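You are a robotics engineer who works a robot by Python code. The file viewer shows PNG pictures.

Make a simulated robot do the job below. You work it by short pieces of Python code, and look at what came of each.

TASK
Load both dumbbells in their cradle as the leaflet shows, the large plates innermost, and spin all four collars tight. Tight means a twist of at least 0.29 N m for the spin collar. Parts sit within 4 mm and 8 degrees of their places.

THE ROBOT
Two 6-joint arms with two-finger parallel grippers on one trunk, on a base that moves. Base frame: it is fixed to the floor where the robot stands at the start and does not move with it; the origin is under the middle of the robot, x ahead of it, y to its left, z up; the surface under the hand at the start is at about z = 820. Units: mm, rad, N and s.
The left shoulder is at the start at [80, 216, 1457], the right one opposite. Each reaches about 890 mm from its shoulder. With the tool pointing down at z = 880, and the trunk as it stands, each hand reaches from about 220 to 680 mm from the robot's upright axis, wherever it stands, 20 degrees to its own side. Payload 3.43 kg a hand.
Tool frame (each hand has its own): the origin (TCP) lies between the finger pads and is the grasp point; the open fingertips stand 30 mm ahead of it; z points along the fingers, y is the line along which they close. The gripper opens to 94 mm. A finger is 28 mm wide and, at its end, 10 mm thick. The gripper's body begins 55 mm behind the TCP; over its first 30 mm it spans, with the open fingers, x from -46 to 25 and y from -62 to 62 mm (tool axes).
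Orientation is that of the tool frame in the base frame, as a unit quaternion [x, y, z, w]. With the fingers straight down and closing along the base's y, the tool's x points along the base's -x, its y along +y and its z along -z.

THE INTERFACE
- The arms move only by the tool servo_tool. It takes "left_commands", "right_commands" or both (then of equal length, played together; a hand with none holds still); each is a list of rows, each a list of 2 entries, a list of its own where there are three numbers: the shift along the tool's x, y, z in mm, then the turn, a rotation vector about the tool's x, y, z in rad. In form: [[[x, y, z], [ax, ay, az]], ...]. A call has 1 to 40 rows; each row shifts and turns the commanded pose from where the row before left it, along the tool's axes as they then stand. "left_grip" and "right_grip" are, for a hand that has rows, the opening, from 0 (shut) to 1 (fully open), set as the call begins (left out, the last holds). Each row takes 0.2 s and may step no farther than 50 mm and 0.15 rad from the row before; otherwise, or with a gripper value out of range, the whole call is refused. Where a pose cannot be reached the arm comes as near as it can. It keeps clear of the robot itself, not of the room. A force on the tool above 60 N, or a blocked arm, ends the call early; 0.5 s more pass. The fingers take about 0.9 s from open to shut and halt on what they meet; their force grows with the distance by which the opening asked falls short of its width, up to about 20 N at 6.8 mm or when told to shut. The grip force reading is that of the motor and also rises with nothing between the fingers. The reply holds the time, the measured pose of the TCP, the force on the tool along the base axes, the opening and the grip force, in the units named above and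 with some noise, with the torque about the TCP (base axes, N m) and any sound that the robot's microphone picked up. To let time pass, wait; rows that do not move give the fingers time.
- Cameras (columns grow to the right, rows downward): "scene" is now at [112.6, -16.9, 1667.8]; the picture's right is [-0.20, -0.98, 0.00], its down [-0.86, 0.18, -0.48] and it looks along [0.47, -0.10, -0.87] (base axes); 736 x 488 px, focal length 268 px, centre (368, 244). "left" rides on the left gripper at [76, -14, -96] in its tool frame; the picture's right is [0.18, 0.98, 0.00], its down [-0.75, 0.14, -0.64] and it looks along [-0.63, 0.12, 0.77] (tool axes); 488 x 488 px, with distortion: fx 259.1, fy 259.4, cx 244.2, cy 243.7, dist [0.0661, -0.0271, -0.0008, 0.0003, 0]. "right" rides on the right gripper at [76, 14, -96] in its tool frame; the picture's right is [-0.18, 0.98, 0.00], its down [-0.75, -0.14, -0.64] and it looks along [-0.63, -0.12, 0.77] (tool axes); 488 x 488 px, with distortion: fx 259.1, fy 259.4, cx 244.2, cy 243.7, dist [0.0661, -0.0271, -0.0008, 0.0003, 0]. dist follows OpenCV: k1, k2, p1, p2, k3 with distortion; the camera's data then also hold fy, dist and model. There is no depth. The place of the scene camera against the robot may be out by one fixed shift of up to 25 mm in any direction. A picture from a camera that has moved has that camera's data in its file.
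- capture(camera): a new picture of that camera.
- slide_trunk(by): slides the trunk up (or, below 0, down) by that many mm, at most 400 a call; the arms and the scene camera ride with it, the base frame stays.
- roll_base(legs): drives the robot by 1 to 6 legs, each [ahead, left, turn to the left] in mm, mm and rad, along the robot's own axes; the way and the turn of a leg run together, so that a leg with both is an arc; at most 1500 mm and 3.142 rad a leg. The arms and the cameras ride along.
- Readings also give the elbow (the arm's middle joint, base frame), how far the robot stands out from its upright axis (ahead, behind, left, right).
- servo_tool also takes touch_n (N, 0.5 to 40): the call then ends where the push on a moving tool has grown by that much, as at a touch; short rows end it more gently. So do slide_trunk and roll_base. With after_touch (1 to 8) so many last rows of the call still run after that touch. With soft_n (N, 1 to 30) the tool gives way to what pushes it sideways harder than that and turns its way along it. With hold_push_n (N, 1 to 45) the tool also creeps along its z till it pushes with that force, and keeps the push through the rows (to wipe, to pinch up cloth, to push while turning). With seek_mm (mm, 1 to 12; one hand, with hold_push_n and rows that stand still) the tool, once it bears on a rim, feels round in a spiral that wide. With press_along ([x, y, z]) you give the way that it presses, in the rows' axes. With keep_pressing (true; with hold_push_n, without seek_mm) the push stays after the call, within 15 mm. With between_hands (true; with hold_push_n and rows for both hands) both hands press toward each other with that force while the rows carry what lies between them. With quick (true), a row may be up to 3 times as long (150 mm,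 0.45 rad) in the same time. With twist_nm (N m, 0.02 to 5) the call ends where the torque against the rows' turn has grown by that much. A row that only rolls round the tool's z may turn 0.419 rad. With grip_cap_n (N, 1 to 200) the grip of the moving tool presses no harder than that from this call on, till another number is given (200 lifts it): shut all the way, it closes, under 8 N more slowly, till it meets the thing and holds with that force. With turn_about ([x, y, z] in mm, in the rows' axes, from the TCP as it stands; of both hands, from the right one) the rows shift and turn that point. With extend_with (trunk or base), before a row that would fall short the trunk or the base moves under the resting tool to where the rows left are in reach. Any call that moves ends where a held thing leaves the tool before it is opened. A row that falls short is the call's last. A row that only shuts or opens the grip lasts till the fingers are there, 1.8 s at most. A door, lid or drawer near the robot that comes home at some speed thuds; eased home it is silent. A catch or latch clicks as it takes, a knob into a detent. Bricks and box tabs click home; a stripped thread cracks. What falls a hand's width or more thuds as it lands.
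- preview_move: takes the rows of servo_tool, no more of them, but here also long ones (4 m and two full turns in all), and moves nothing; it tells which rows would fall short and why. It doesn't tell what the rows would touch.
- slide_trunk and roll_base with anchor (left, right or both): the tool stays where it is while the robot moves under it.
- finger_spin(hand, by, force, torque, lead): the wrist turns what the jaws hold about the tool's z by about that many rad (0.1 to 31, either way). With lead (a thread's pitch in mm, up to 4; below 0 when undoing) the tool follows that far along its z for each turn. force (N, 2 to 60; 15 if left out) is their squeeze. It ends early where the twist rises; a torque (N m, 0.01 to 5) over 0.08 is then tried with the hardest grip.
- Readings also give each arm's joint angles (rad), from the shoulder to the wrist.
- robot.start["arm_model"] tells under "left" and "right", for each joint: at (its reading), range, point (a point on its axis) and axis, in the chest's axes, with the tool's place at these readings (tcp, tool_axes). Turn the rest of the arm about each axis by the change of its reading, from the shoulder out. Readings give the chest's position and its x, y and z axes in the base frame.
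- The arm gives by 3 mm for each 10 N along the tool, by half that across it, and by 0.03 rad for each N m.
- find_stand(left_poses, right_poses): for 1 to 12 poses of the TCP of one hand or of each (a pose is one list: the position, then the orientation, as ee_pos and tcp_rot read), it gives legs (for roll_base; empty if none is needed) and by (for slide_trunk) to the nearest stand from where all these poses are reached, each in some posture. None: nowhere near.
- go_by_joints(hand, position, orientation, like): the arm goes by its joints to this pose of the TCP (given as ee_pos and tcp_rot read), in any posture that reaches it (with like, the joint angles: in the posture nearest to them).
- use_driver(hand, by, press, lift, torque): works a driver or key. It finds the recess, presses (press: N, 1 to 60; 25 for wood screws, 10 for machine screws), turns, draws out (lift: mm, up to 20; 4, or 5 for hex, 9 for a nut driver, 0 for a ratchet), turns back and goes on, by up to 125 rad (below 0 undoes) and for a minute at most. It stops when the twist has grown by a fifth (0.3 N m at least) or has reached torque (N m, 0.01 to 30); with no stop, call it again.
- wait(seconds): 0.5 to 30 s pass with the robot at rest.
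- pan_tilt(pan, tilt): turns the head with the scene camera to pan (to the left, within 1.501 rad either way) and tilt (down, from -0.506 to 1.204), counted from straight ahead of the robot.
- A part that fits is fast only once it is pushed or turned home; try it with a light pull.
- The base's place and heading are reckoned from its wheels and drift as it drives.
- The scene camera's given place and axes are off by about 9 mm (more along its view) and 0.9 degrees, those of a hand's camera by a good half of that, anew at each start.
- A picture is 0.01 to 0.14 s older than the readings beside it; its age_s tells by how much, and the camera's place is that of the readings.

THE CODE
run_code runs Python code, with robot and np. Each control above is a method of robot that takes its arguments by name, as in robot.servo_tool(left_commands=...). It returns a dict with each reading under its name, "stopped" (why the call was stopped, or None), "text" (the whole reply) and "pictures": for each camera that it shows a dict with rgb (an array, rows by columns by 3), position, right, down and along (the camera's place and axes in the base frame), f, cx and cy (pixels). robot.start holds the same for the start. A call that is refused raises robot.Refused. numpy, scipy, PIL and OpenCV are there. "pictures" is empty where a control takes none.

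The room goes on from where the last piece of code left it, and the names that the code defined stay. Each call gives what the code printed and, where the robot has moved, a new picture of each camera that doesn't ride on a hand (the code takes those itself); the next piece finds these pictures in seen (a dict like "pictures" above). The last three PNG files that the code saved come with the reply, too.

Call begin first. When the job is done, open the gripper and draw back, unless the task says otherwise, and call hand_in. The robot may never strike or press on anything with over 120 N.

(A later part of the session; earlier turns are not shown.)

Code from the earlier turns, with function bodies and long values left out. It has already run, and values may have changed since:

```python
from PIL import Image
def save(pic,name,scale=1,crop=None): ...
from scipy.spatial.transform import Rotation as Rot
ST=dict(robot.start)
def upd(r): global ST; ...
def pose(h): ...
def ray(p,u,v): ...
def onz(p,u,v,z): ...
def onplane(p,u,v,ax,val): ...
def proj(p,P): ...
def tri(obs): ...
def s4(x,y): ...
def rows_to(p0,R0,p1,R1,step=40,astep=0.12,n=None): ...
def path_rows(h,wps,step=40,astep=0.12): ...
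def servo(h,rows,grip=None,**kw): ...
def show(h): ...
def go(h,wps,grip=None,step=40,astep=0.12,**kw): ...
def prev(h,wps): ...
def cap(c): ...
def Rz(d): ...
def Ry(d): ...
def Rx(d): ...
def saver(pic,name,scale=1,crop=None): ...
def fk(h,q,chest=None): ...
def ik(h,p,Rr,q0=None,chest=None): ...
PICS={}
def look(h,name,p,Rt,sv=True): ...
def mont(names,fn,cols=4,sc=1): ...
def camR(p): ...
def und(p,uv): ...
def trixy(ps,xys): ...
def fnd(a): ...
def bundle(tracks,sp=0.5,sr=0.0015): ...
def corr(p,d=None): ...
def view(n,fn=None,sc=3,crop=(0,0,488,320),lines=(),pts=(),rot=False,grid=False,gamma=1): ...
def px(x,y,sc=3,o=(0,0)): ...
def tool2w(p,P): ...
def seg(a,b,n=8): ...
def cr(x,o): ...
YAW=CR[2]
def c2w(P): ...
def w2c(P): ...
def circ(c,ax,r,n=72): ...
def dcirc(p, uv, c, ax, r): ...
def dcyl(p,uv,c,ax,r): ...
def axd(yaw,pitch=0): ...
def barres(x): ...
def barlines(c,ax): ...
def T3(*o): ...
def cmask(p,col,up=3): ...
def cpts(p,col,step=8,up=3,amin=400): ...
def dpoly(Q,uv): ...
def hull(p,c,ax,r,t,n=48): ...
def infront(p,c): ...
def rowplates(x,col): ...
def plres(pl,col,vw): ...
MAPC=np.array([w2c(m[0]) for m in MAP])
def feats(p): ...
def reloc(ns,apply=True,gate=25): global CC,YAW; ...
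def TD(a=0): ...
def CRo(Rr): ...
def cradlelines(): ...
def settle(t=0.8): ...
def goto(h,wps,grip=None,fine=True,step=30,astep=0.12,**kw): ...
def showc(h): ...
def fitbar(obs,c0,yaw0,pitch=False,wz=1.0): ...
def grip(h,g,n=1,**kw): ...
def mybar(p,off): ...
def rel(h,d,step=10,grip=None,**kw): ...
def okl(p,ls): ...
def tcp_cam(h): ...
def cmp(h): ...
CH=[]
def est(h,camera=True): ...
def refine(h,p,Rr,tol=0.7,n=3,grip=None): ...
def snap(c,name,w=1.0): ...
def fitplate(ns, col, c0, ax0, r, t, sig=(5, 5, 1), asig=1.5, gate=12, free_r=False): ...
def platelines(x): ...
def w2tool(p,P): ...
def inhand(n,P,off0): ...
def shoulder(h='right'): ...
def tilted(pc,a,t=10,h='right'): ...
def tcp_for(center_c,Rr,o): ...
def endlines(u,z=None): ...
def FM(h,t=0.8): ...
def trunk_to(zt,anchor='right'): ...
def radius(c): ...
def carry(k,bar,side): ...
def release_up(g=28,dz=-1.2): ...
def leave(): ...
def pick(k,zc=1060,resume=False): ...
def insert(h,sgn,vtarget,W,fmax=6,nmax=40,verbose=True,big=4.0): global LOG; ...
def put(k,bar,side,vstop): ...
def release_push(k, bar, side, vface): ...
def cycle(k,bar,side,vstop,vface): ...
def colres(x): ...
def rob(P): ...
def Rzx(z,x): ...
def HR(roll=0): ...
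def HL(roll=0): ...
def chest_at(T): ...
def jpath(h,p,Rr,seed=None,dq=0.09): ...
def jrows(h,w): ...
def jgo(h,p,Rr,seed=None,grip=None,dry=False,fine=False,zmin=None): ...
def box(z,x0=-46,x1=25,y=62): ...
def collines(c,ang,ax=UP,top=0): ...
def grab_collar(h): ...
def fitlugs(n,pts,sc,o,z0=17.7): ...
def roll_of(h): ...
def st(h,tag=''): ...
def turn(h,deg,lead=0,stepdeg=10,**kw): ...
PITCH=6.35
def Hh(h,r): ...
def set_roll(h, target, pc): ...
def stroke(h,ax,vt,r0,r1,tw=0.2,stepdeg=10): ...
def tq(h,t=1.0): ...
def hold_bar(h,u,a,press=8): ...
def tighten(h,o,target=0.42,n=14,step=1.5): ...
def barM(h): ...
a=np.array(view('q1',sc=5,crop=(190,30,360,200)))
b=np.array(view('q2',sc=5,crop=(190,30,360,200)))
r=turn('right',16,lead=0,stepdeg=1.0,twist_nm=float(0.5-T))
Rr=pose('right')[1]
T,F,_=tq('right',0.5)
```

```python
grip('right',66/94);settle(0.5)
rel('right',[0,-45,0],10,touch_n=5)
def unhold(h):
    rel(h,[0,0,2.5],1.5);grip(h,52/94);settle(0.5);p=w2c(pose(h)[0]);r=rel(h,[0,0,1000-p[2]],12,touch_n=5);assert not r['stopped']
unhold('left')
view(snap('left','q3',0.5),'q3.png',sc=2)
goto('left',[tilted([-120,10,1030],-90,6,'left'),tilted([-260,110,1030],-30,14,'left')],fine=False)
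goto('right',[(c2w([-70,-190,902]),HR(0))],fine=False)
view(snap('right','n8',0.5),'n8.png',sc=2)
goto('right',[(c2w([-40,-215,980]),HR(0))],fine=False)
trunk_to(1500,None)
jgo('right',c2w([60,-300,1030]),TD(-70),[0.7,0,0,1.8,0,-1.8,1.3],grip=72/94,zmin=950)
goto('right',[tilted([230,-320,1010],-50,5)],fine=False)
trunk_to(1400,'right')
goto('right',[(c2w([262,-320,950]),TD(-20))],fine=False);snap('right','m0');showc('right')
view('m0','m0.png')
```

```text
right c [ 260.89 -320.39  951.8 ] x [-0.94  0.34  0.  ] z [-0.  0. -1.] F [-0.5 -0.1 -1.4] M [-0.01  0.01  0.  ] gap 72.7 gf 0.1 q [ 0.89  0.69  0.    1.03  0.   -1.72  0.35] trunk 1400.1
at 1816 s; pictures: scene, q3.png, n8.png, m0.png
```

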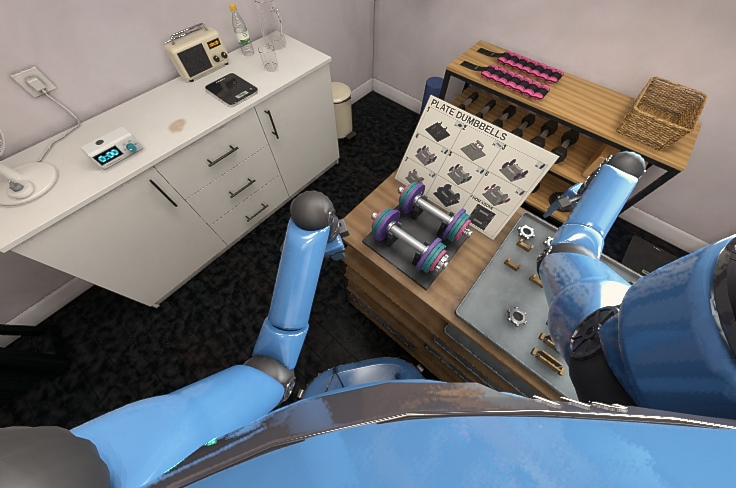

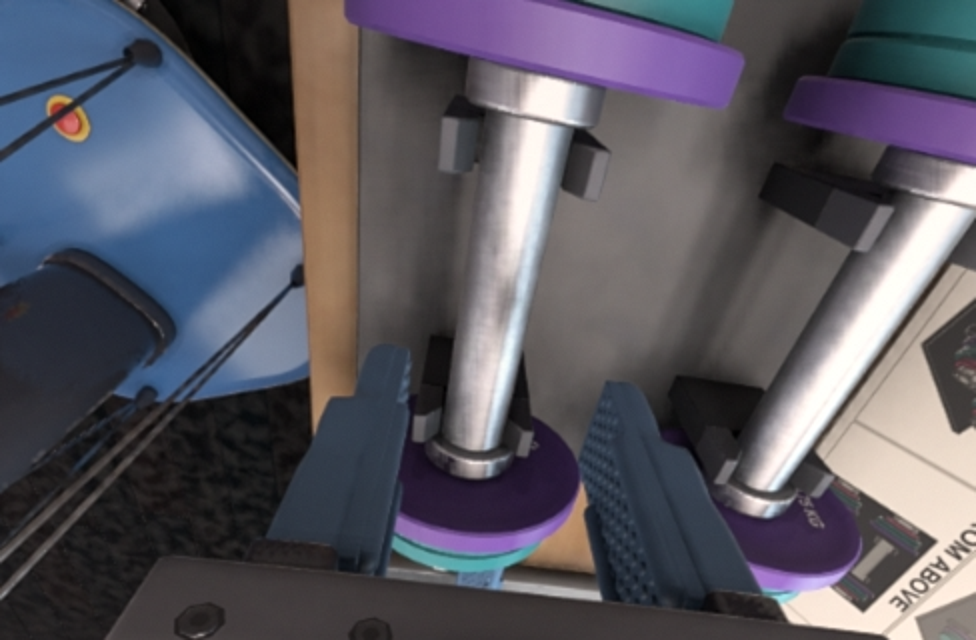

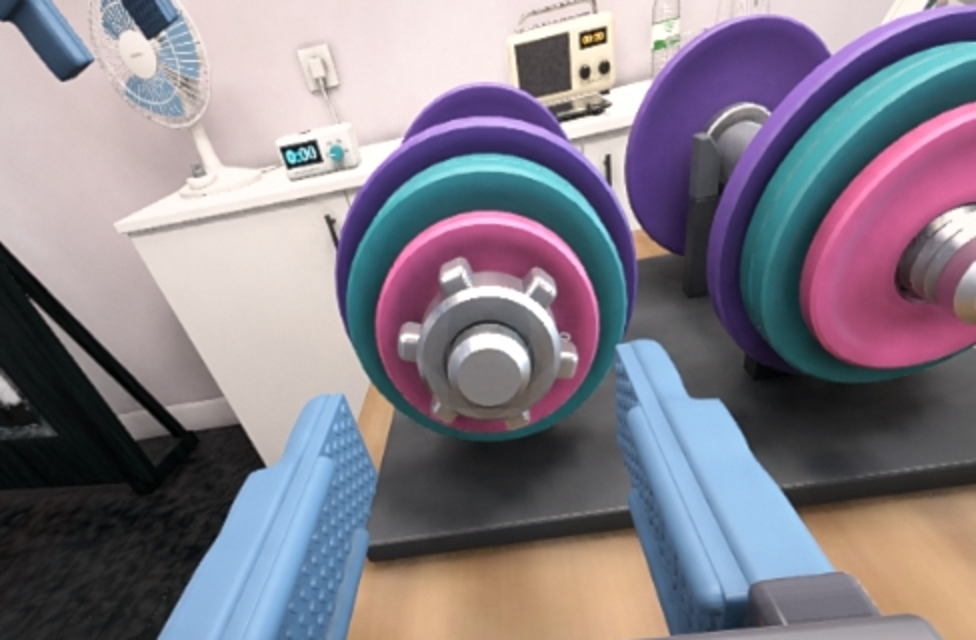

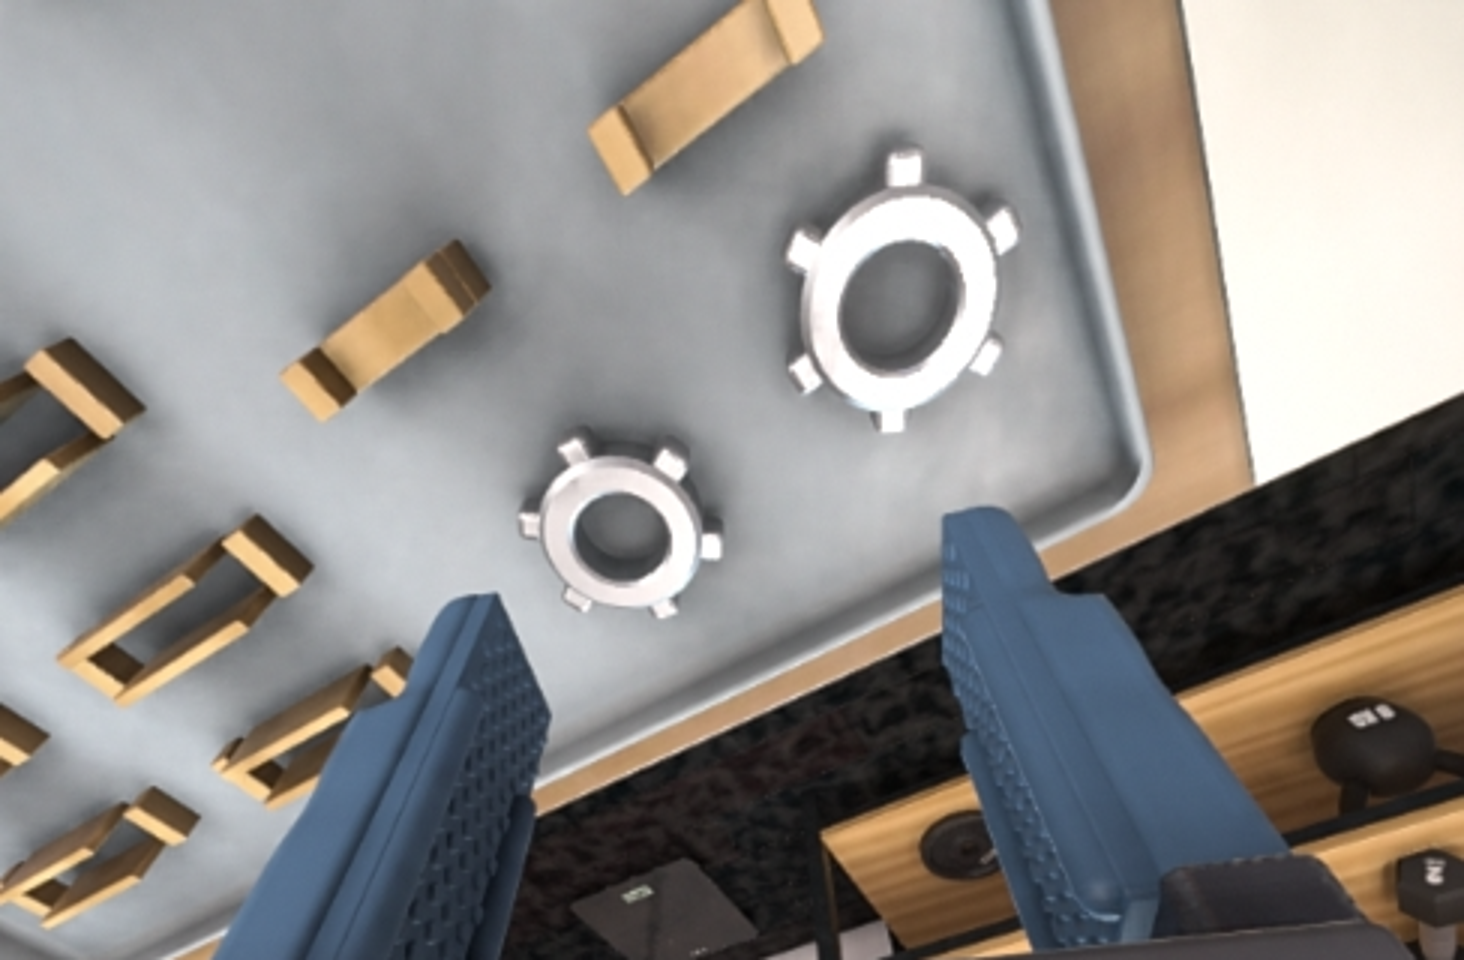

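```python
def fitcol(n,pts,z=840.8,sc=3,o=(0,0)):
    P=np.array([w2c(onz(PICS[n],*px(a,b,sc,o),z)) for a,b in pts]);c=P.mean(0);d=P-c
    ang=np.degrees(np.angle(np.exp(6j*np.arctan2(d[:,1],d[:,0])).mean()))/6
    print('collar',c,'lug angle %.1f'%ang,'r',np.linalg.norm(d,axis=1).round(1));return c,ang
C2,A2=fitcol('m0',[(904,170),(1001,232),(986,358),(890,421),(805,376),(802,252)])
C3,A3=fitcol('m0',[(574,451),(670,463),(711,546),(665,608),(577,600),(528,525)])
print('leaflet foot',[w2c(onz(PICS['m0'],*px(a,b),826)) for a,b in[(1180,0),(1253,485)]])
print('leaflet corner',T3(('a0',1111,447),('a1',1100,415),('b0',1108,462)),T3(('a0',1111,447),('r2',235,293)))
print('rim',[w2c(onz(PICS['m0'],*px(a,b),841)) for a,b in[(1040,20),(1140,450),(1060,530),(600,760)]])
print('supports',[w2c(onz(PICS['m0'],*px(a,b),852)) for a,b in[(625,192),(820,42),(320,420),(445,335)]])
print(MAPC[:,1].min(),np.polyfit(MAPC[MAPC[:,2]>860][:,2],MAPC[MAPC[:,2]>860][:,0],1))
```

```text
collar [ 254.38 -270.33  840.8 ] lug angle -25.8 r [24.7 24.4 24.8 24.7 24.4 24.6]
collar [ 267.21 -356.29  840.8 ] lug angle -6.8 r [24.9 24.6 24.6 25.1 24.9 25. ]
leaflet foot [array([ 237.42, -201.46,  826.  ]), array([ 351.27, -201.68,  826.  ])]
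leaflet corner (array([ 160.03, -200.5 ,  825.01]), np.float64(2.2)) (array([ 160.71, -199.13,  825.36]), np.float64(0.1))
rim [array([ 224.2 , -229.91,  841.  ]), array([ 315.86, -230.17,  841.  ]), array([ 327.12, -252.97,  841.  ]), array([ 330.75, -411.09,  841.  ])]
supports [array([ 205.56, -309.29,  852.  ]), array([ 205.64, -267.07,  852.  ]), array([ 205.49, -395.01,  852.  ]), array([ 206.51, -357.59,  852.  ])]
-306.38265419597826 [   0.61 -362.36]
at 1816 s; pictures: none, as the robot has not moved
```

```python
trunk_to(1360,'right')
goto('right',[(c2w([C3[0],C3[1],920]),TD(A3)),(c2w([C3[0],C3[1],885]),TD(A3))],grip=68/94);showc('right')
p=snap('right','m1',0);cc_=c2w([C3[0],C3[1],842.8])
view('m1','m1.png',sc=2,lines=collines(cc_,0),pts=[cc_+24.8*axd(YAW+A3+60*j)-[0,0,2] for j in range(6)])
grab_collar('right');assert 52<ST['right_finger_gap']<56
goto('right',[(c2w([260,-356,940]),TD(A3))],fine=False)
trunk_to(1460,None)
goto('right',[tilted([150,-320,1000],-10,3),(c2w([0,-287,940]),TD(-10))],fine=False)
goto('right',[(c2w([0,-287,868]),TD(-10))],step=15,touch_n=4)
r=rel('right',[0,0,-14],1,touch_n=3);settle(0.5);showc('right')
```

```text
right c [ 266.72 -355.9   885.8 ] x [-0.99  0.11  0.01] z [-0.01 -0.   -1.  ] F [ 1.1 -0.3 -0.4] M [-0.01  0.   -0.07] gap 67.3 gf 0.0 q [ 0.95  0.73  0.    0.88 -0.   -1.62  0.06] trunk 1360.2
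STOPPED stopped in row 12 (right hand): the force on the tool changed by as much as was asked; the commanded pose now lies on the row's line, as far along as the tool got
floor touch [ 267.   -355.06  854.73] True [0.1, 0.4, 1.0]
right c [ 268.63 -354.2   857.4 ] x [-0.99  0.12  0.  ] z [-0.  0. -1.] F [-0.1  0.5  0. ] M [-0.02 -0.01 -0.01] gap 53.3 gf 20.2 q [ 0.95  0.75  0.    0.76  0.   -1.51  0.06] trunk 1360.2
STOPPED stopped in row 12 (right hand): the force on the tool changed by as much as was asked; the commanded pose now lies on the row's line, as far along as the tool got
right c [  -0.87 -287.13  857.6 ] x [-0.98  0.17 -0.  ] z [ 0. -0. -1.] F [ 0.6  0.9 -2. ] M [-0.02  0.   -0.01] gap 53.3 gf 19.9 q [ 0.78 -0.1   0.    1.68 -0.   -1.58  0.29] trunk 1460.3
at 1852 s; pictures: scene, m1.png
```

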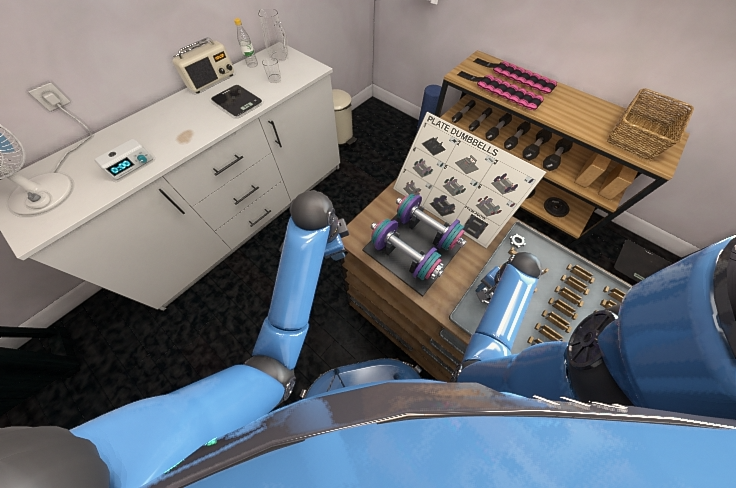

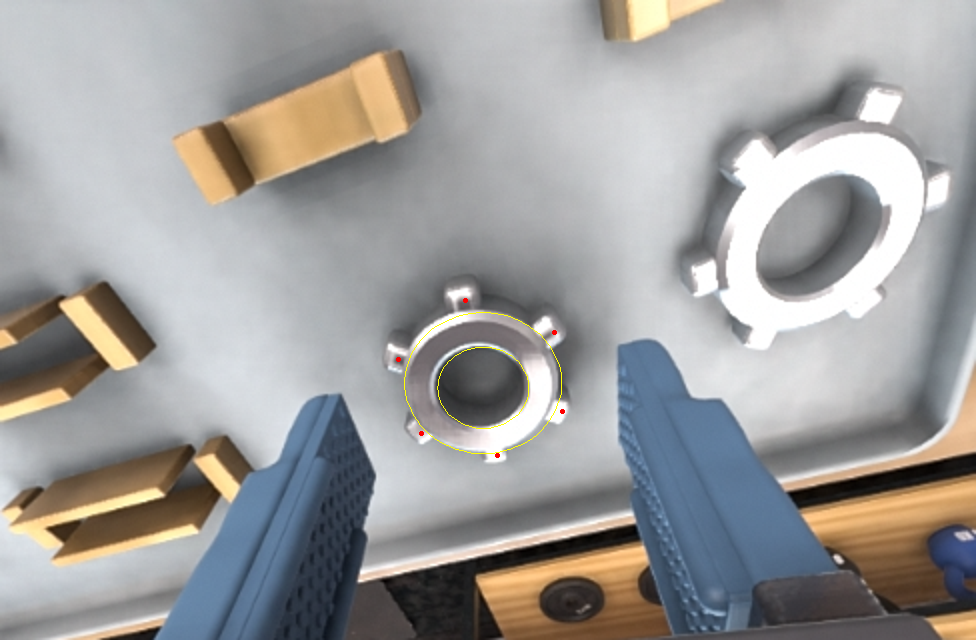

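```python
rel('right',[0,0,-0.5]);grip('right',66/94);settle(0.5)
rel('right',[0,0,50],12);view(snap('right','m2',0.5),'m2.png',sc=2)
goto('right',[(c2w([20,-310,990]),TD(10)),tilted([200,-330,1010],94,6),tilted([250,-320,1010],94,6)],grip=64/94,fine=False)
trunk_to(1370,None)
goto('right',[(c2w([257,-300,920]),TD(94.2)),(c2w([256.5,C2[1],915]),TD(94.2)),(c2w([256.5,C2[1],890]),TD(94.2))],step=10,touch_n=4);showc('right')
p=snap('right','m3',0);cc_=c2w([C2[0],C2[1],842.8])
view('m3','m3.png',lines=collines(cc_,0),pts=[cc_+24.8*axd(YAW+A2+60*j)-[0,0,2] for j in range(6)]+[c2w([205.6,-267,852])])
```

```text
right c [ 257.79 -270.32  889.5 ] x [ 0.07 -1.   -0.  ] z [-0.01  0.   -1.  ] F [-1.2  0.5 -0.5] M [0.01 0.01 0.01] gap 64.3 gf 0.0 q [ 0.8   0.7   0.    0.93  0.   -1.63 -1.55] trunk 1369.5
at 1870 s; pictures: scene, m2.png, m3.png
```

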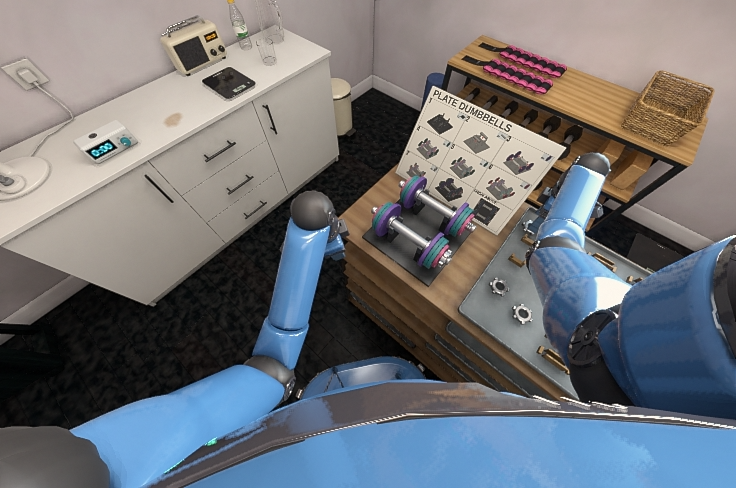

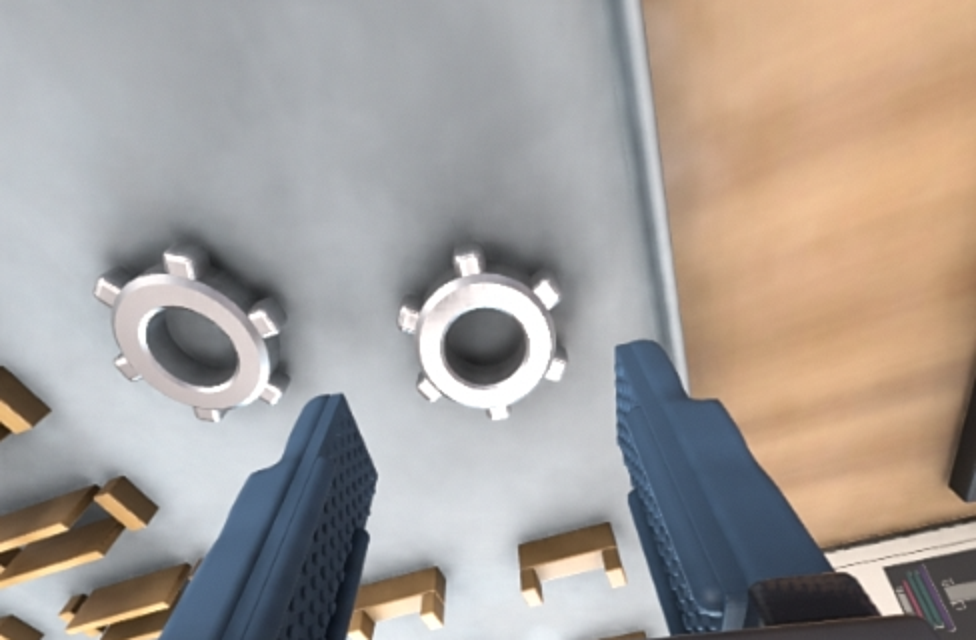

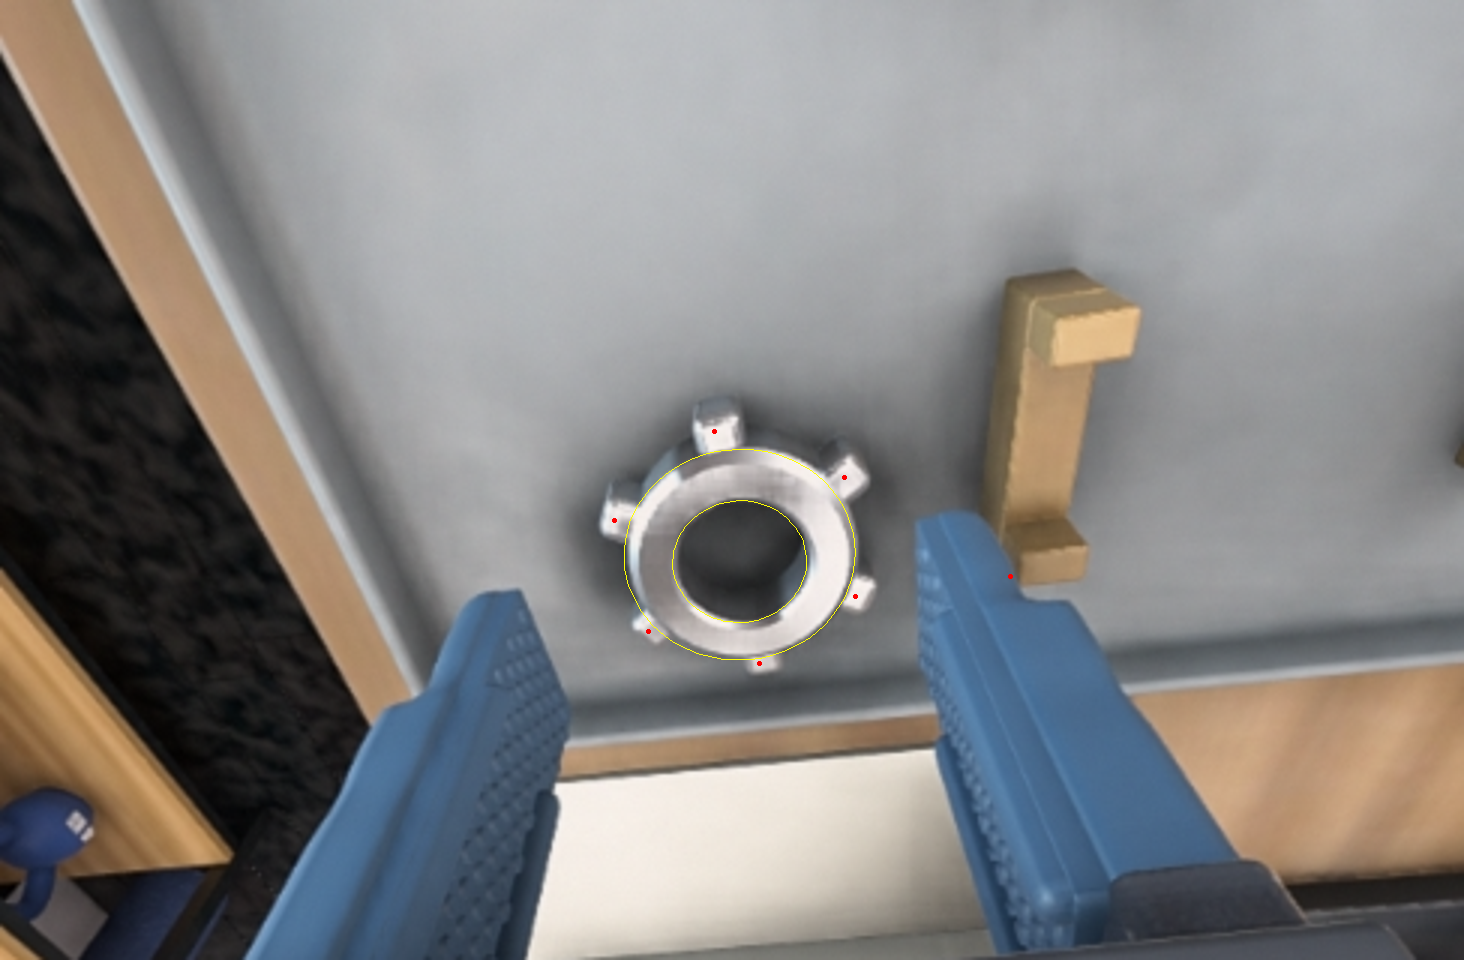

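```python
rel('right',[-1.8,-0.3,-4],2,touch_n=3)
grab_collar('right');assert 52<ST['right_finger_gap']<56
p=snap('right','m4',0.5)
view('m4','m4.png',sc=6,crop=(150,130,350,290),lines=collines(tool2w(p,[0,0,16.5]),0,p['tcp'][1].apply([0,0,1])))
goto('right',[(c2w([256,-275,920]),TD(94.2)),(c2w([250,-330,930]),TD(94.2))],fine=False,step=15)
trunk_to(1480,None)
goto('right',[tilted([150,-340,1020],30,3),(c2w([80,-310,1010]),TD(-70))],fine=False)
jgo('right',c2w([50,-215,1030]),HR(),[1,0,0,1.5,1.5,-1.6,1.3],zmin=940)
trunk_to(1410,None)
goto('right',[(c2w([70,-200,940]),HR(-0)),(c2w([70,-180,903]),HR(0))],step=12,touch_n=6);showc('right')
p=snap('right','m5',0)
view('m5','m5.png',lines=collines(tool2w(p,[-0.5,0,16.5]),0,p['tcp'][1].apply([0,0,1]))+okl(p,endlines(70,903)[4:]+[circ(c2w([70,-111.5,902.3]),axd(YAW+90),35.8)]))
```

```text
floor touch [ 254.76 -271.03  855.52] False [-0.4, -0.8, 2.1]
right c [ 254.82 -271.03  856.9 ] x [ 0.07 -1.   -0.  ] z [-0.01  0.   -1.  ] F [-0.8 -0.8  0.8] M [ 0.02 -0.02  0.03] gap 53.4 gf 19.9 q [ 0.81  0.7   0.    0.81  0.   -1.52 -1.55] trunk 1369.6
right c [  70.42 -180.74  903.2 ] x [-0.  0.  1.] z [-0.  1. -0.] F [ 0.2  0.8 -1.4] M [-0.03  0.01 -0.04] gap 53.4 gf 19.7 q [ 1.05  0.24  0.    0.89  1.5  -1.72  1.12] trunk 1414.6
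at 1905 s; pictures: scene, m4.png, m5.png
```

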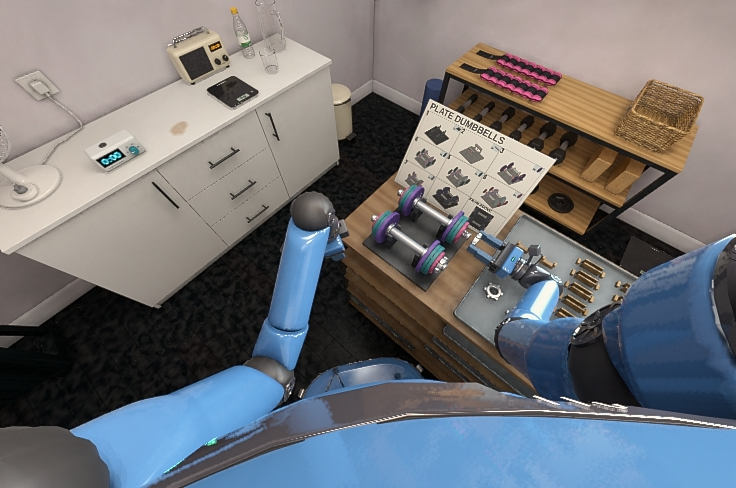

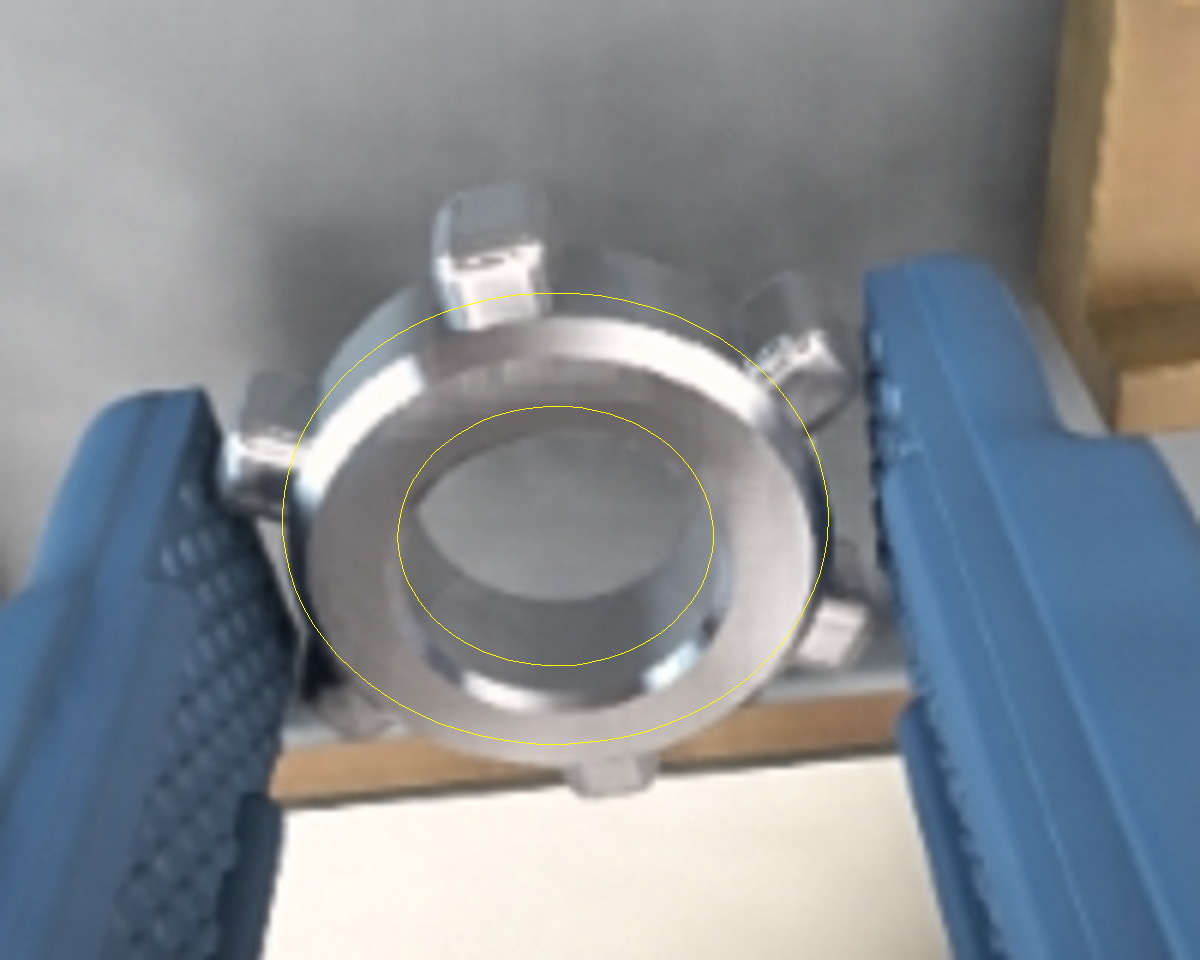

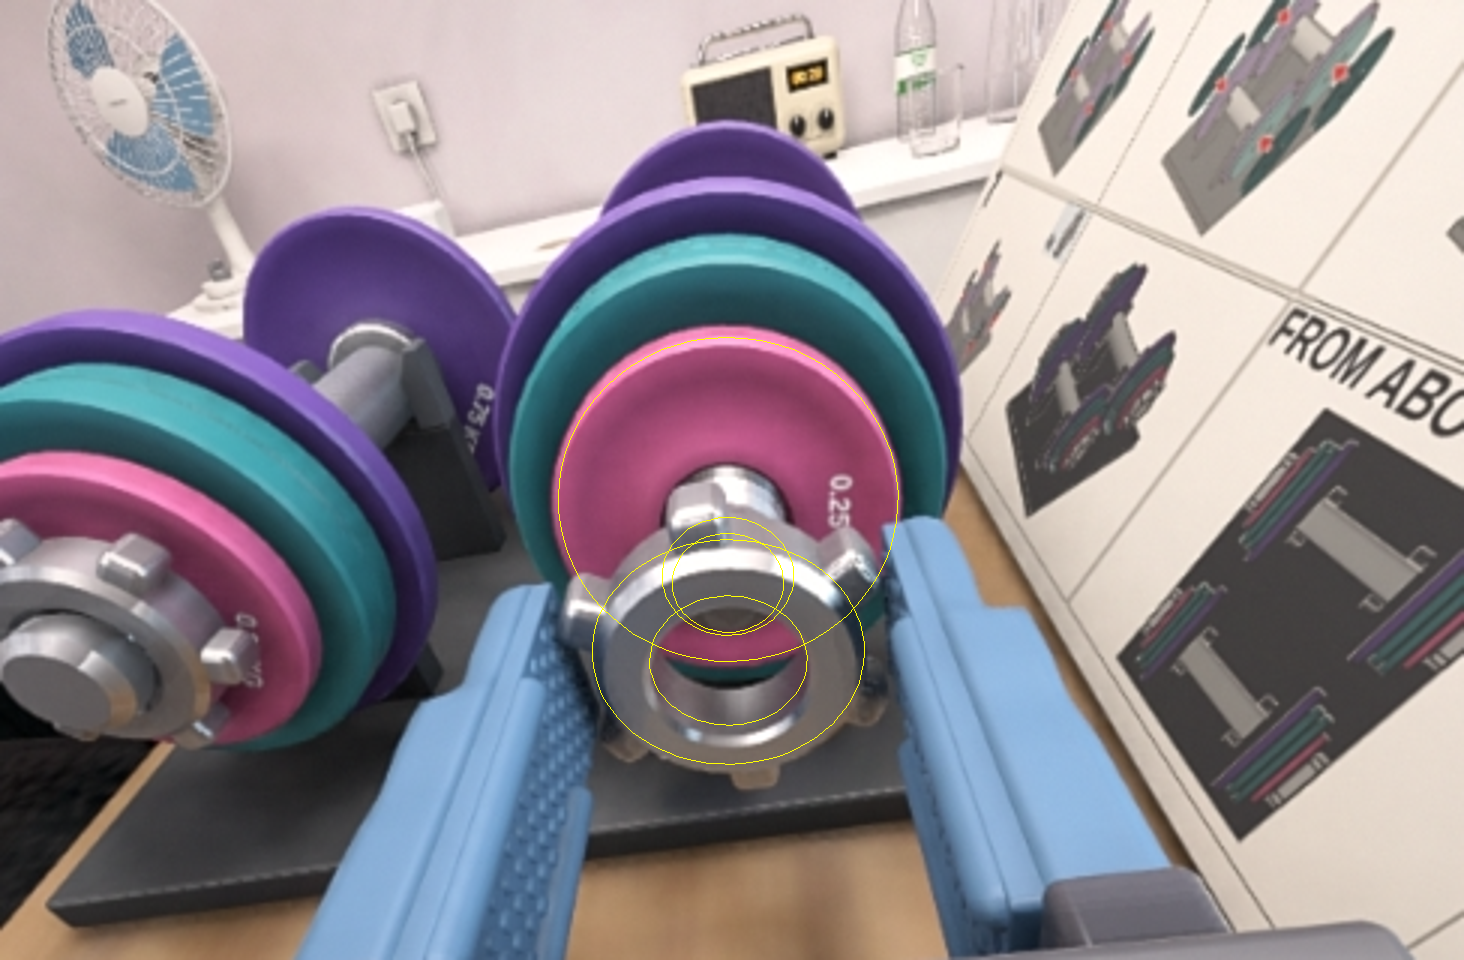

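```python
fitlugs('m4',[(490,292),(800,375),(833,634),(610,778),(348,712),(262,474)],6,(150,130))
def start_collar(h,sg,ecc):
    # sg: direction of travel along v
    p=w2c(est(h)[0]);rel(h,[0,sg*(abs(p[1])-174),0],1.5)
    insert(h,sg,-sg*160,1.0,fmax=5,nmax=9,big=1.2,verbose=False);print(np.array(LOG).round(1))
    v0=LOG[-1][1]
    for i in range(2):
        r=turn(h,45,hold_push_n=5,twist_nm=0.3,turn_about=[ecc[0],ecc[1],0]);st(h,'fwd')
        if r['stopped']:break
    print('advance',sg*(w2c(est(h)[0])[1]-v0))
    for i in range(4):
        servo(h,[[[0,0,-1.0],[0,0,0]]]);F,M=FM(h,0.6);print('pull',sg*F[1],w2c(est(h,False)[0]))
        if sg*F[1]>2.5:return True
    return False
rel('right',[-0.2,0,2.2])
print(start_collar('right',1,[-3.5,0]))
view(snap('right','n5',0),'n5.png',sc=5,crop=(130,100,360,290))
```

```text
lugs [-2.05 -0.24 17.24 -0.83] 0.6086681115518053
STOPPED stopped in row 1 (right hand): the force on the tool changed by as much as was asked; the commanded pose now lies on the row's line, as far along as the tool got
[[  69.  -173.3  903.3   -0.5    0.1   -0.8]
 [  68.7 -173.2  905.1    0.     0.1   -0.3]
 [  68.8 -172.   904.9    0.7    0.3   -0.4]
 [  68.1 -171.3  904.5   -0.3    0.5   -1.3]
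 [  69.  -169.2  904.     0.2   -0.     0.2]
 [  69.1 -168.8  903.8   -0.     0.9    0.4]
 [  68.9 -167.9  904.3    0.1    1.7   -0.4]
 [  69.4 -167.1  903.4    0.2    2.5   -0.4]
 [  69.8 -167.2  903.5    1.7    1.    -0.3]]
fwd p [  71.1 -165.8  903.3] roll 45 F [-2.9 -2.5 -0.5] M [ 0.13 -0.05 -0.01] gap 53.5
fwd p [  72.2 -165.3  902. ] roll 90 F [-1.7 -4.3  1.4] M [-0.01 -0.08 -0.01] gap 53.5
advance 2.1592894830235707
pull -2.237688549330262 [  72.58 -165.47  902.22]
pull -1.0420634743209 [  72.46 -165.46  901.97]
pull -0.3958337677124995 [  72.44 -165.51  902.02]
pull 2.61136206803662 [  72.88 -166.06  902.39]
True
at 1926 s; pictures: scene, n5.png
```

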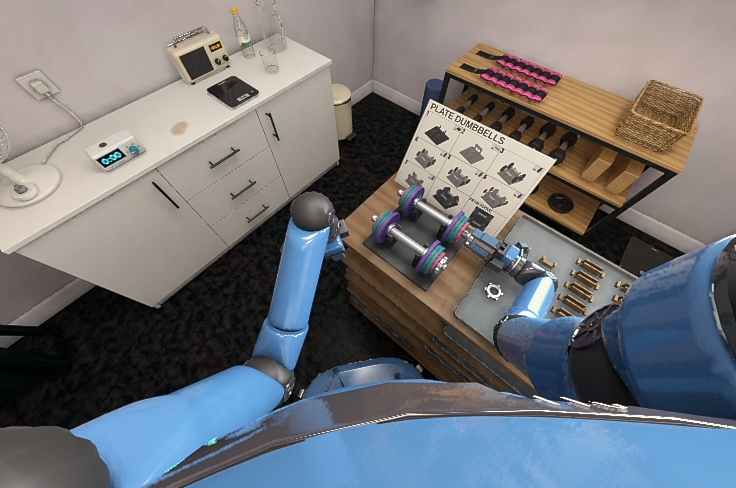

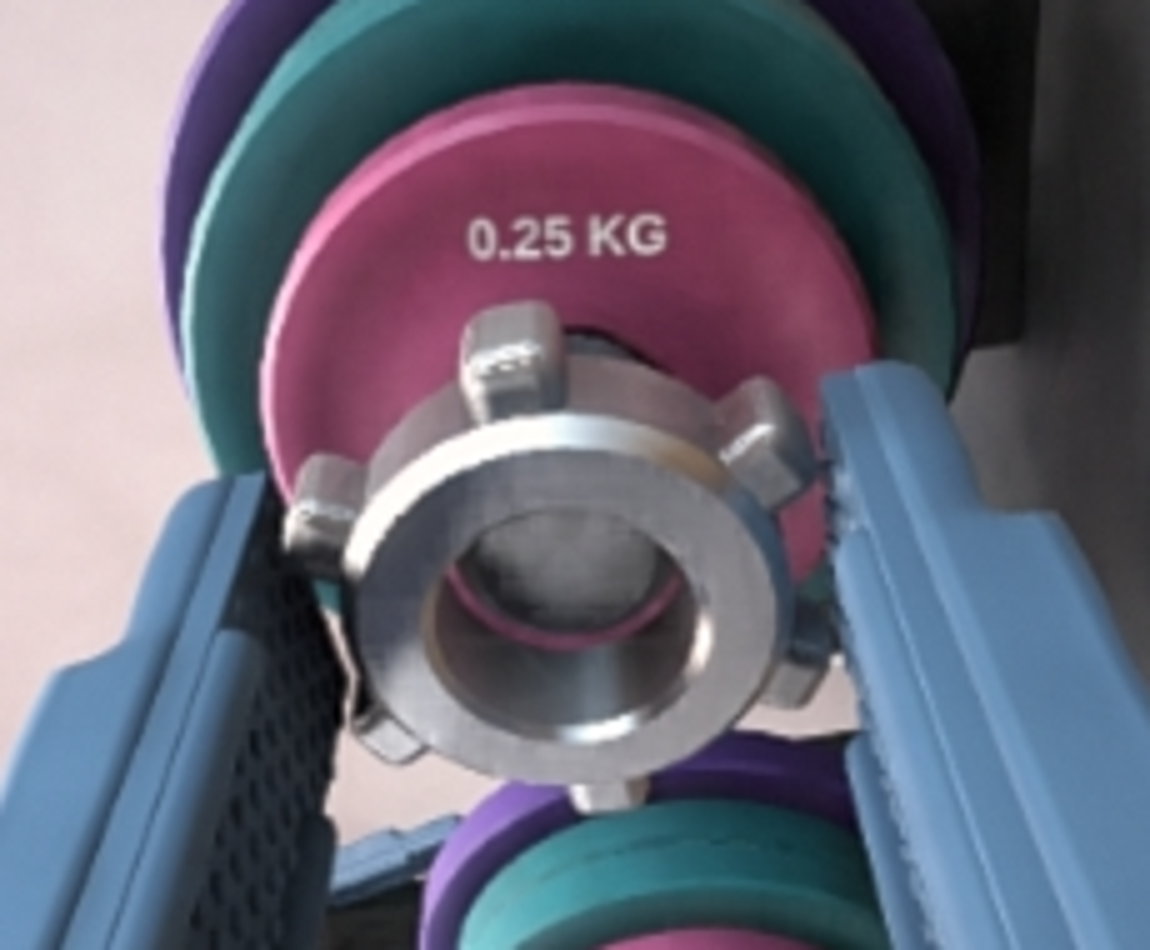

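```python
def run_down(h,ax,vt,sg,r0=-90,r1=90,n=10):
    for i in range(n):
        r=stroke(h,ax,vt,r0,r1,tw=0.22)
        if r['stopped']:break
        vt+=sg*PITCH*(r1-r0)/360
    return vt
servo('right',[[[0,0,1.0],[0,0,0]]])
vt=run_down('right',np.array([70.0,902.2]),-167.4,1)
print(vt,roll_of('right'))
view(snap('right','n5',0),'n5.png',sc=5,crop=(130,100,360,290))
```

```text
grip p [  69.6 -166.9  902.2] roll -90 F [-0.8  0.2  0.2] M [-0.2  -0.07  0.02] gap 53.8
 turned p [  70.7 -164.8  902.5] roll 90 F [3.1 1.1 3.2] M [-0.27 -0.06  0.08] gap 53.8
 grip p [  70.5 -163.9  901.7] roll -90 F [-0.7  0.5  1.1] M [0.04 0.03 0.02] gap 53.3
 turned p [  70.3 -161.   902.6] roll 90 F [-1.8  2.6  1.4] M [ 0.08 -0.02 -0.03] gap 53.3
 grip p [  70.  -160.8  902.3] roll -90 F [-0.6 -0.7  0. ] M [-0.04 -0.    0.02] gap 53.6
 turned p [  71.1 -158.1  902.2] roll 91 F [-1.6 -3.8 -1. ] M [ 0.08 -0.06 -0.02] gap 53.6
 grip p [  69.3 -158.7  901.9] roll -90 F [-0.5 -0.3  0.1] M [-0.01 -0.04  0.01] gap 53.2
 turned p [  69.9 -155.4  902.8] roll 90 F [ 6.7 -1.4  0.2] M [ 0.03 -0.05  0.07] gap 53.2
 grip p [  71.1 -154.6  902.3] roll -90 F [3.  1.4 1.8] M [ 0.07 -0.01 -0.04] gap 53.4
 turned p [  70.  -151.3  902.2] roll 90 F [-4.1 -1.7 -0.1] M [-0.12 -0.03  0.22] gap 53.4
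 grip p [  70.7 -152.   902.1] roll -90 F [0.9 0.  2.1] M [ 0.01 -0.   -0.03] gap 53.4
 turned p [  71.7 -149.1  902. ] roll 90 F [ 2.8 -2.2  2.4] M [-0.12 -0.06 -0.24] gap 53.4
 grip p [  69.1 -148.5  902.4] roll -90 F [-0.1  1.   1.5] M [ 0.    0.02 -0.01] gap 53.7
 turned p [  69.5 -145.5  901.9] roll 90 F [ 6.9 -1.1  0.3] M [ 0.13 -0.05 -0.01] gap 53.7
 grip p [  69.6 -147.   902.2] roll -90 F [-2.1 -0.   0.6] M [ 0.19 -0.01 -0.01] gap 53.7
STOPPED stopped in row 13 (right hand): the torque grew by the amount asked; the commanded pose is now the measured one
 turned p [  70.9 -144.9  902.3] roll 27 F [-2.  -0.3 -0.3] M [-0.03 -0.02 -0.07] gap 53.7
-145.17499999999993 26.93273955369771
at 2034 s; pictures: scene, n5.png
```

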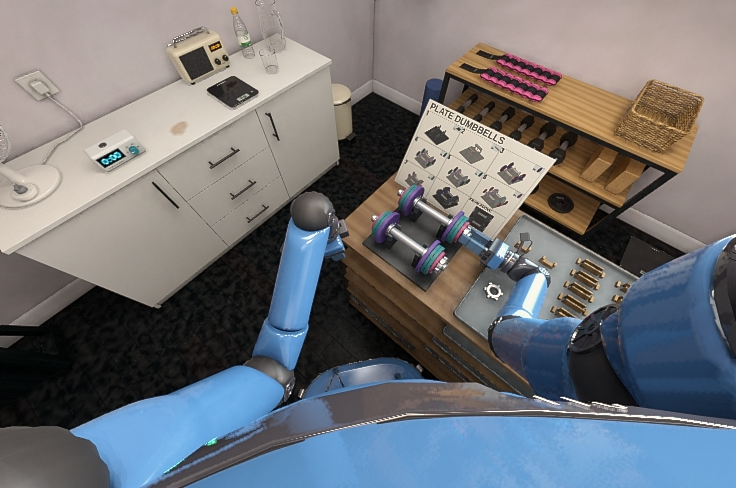

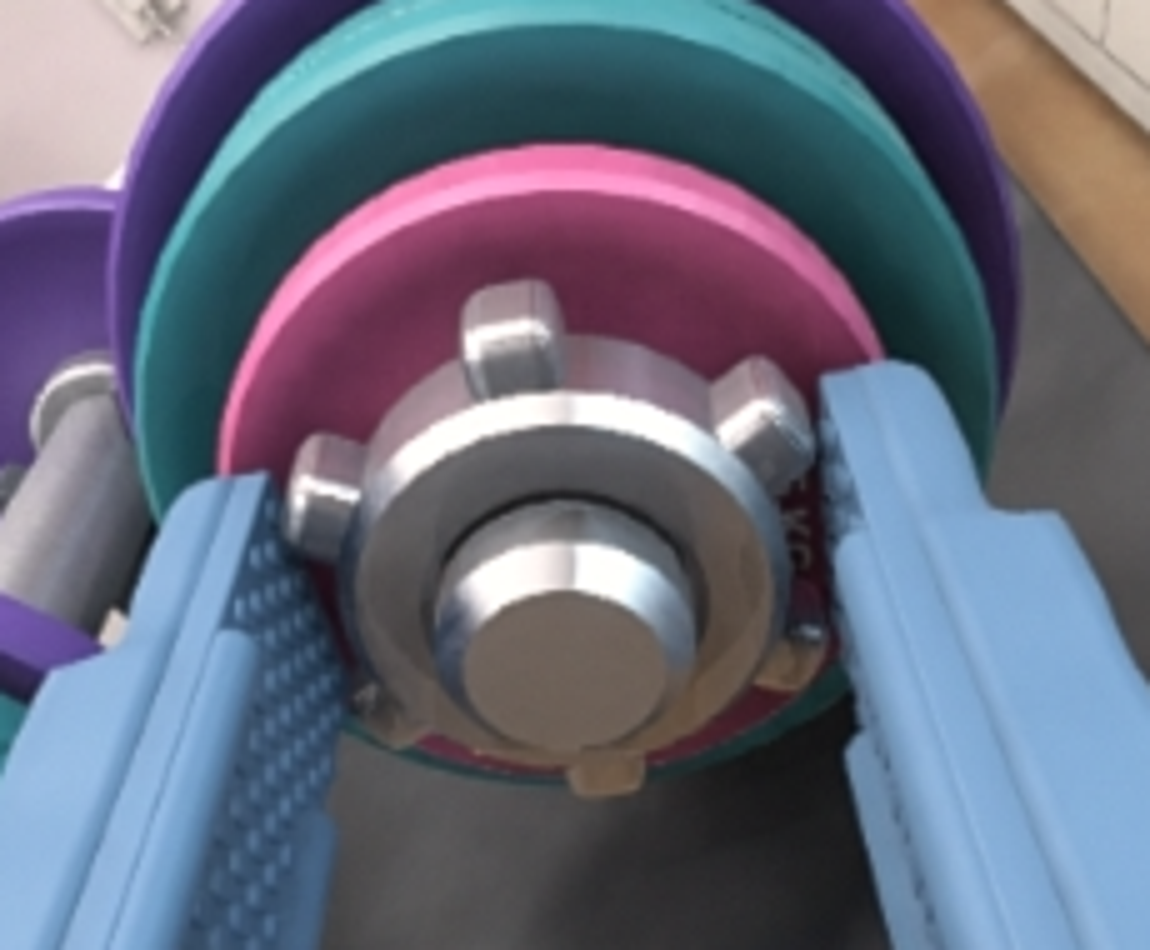

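```python
grip('right',66/94);settle(0.5)
rel('right',[0,-50,0],10,touch_n=5)
goto('right',[(c2w([60,-205,930]),HR(0)),(c2w([0,-215,980]),HR(0))],fine=False)
trunk_to(1500,None);showc('left');showc('right')
b=ST['robot x, y, heading'];dh=np.radians(YAW-3)-b[2]
r=upd(robot.roll_base(legs=[[0,0,float(dh)]]));print(r['stopped'],ST['robot x, y, heading'])
b=ST['robot x, y, heading'];d=Rot.from_euler('z',-b[2]).apply(c2w([-462,-80,0])-[b[0],b[1],0]);print(d)
r=upd(robot.roll_base(legs=[[float(d[0]),float(d[1]),0]]));CH.clear();print(r['stopped'],ST['robot x, y, heading'])
settle();showc('left');showc('right');print(w2c(shoulder('left')),w2c(shoulder('right')))
```

```text
left c [-260.76  108.61 1107.8 ] x [-0.85  0.51 -0.14] z [ 0.22  0.09 -0.97] F [-0.8 -0.5  0.2] M [ 0.04 -0.01  0.01] gap 52.0 gf 0.0 q [-0.5   0.18  0.    2.03 -0.   -1.97 -0.92] trunk 1499.0
right c [  -1.46 -212.54 1063.6 ] x [ 0. -0.  1.] z [0. 1. 0.] F [ 0.8 -0.2  0.5] M [ 0.01 -0.02 -0.04] gap 66.4 gf 0.1 q [ 1.19 -0.05  0.    1.51  1.54 -1.86  1.46] trunk 1499.0
None [32.4, -155.0, 0.089]
[ 58.69 177.4    0.  ]
stopped in leg 1: the robot was blocked (the scanner: something stands in the base's way); the commanded pose is now the measured one [72.4, 17.3, 0.093]
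left c [ -14.44 -118.14 1109.7 ] x [-0.06  0.99 -0.14] z [ 0.2  -0.13 -0.97] F [-0.2  0.5  0.6] M [-0.02 -0.01  0.01] gap 52.0 gf 0.0 q [-0.5   0.18  0.    2.03 -0.   -1.97 -0.92] trunk 1498.3
right c [-135.05 -512.24 1063.4 ] x [0. 0. 1.] z [0.83 0.56 0.  ] F [-0.1  0.3  0.6] M [-0.01 -0.03 -0.01] gap 66.4 gf 0.1 q [ 1.18 -0.05  0.    1.51  1.54 -1.85  1.46] trunk 1498.3
[-369.57  117.82 1498.51] [-404.52 -312.04 1498.47]
at 2053 s; pictures: scene
```

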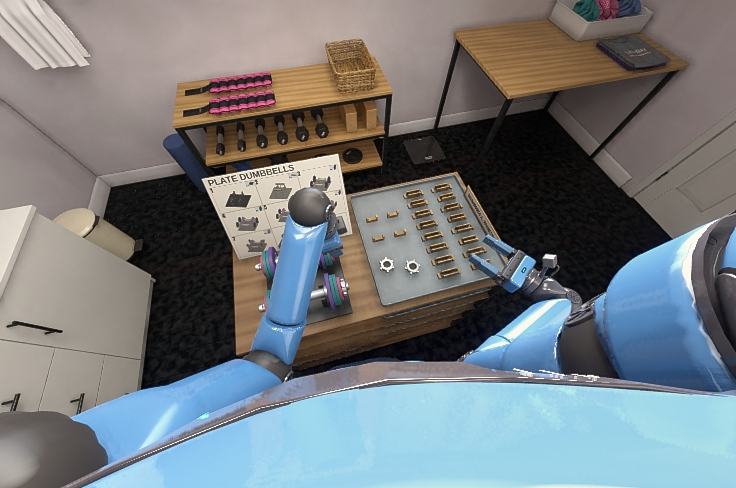

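```python
goto('left',[tilted([30,-40,1060],0,14,'left')],fine=False);snap('left','r0')
goto('left',[tilted([60,60,1045],-25,14,'left')],fine=False);snap('left','r1')
goto('left',[tilted([70,-60,1045],30,12,'left')],fine=False);snap('left','r2')
for n in('r0','r1','r2'):reloc([n],False,gate=40)
reloc(['r0','r1','r2'],gate=40)
goto('left',[(c2w([70,0,1020]),TD(-90)),(c2w([70,0,975]),TD(-90))],grip=52/94)
p=snap('left','q0',0);showc('left')
view('q0','q0.png',lines=okl(p,barlines(c2w([70,1,903]),axd(YAW+90))+cradlelines()))
```

```text
reloc [31] shift [ 2.76  0.69 -0.23 -0.18] med 0.16128490786564953
reloc [51] shift [ 3.36  0.27  0.23 -0.17] med 0.17463639431549893
reloc [57] shift [ 2.88 -0.63  0.41 -0.12] med 0.1756847329325808
reloc [31, 51, 57] shift [ 3.07  0.02  0.16 -0.17] med 0.2864362322808205
left c [ 69.94  -1.23 973.4 ] x [ 0.    1.   -0.01] z [-0.   -0.01 -1.  ] F [-0.   0.4  0.1] M [ 0.04 -0.03 -0.03] gap 52.0 gf 0.1 q [-0.18  0.29  0.    1.46  0.01 -1.74 -1.31] trunk 1498.3
at 2071 s; pictures: scene, q0.png
```

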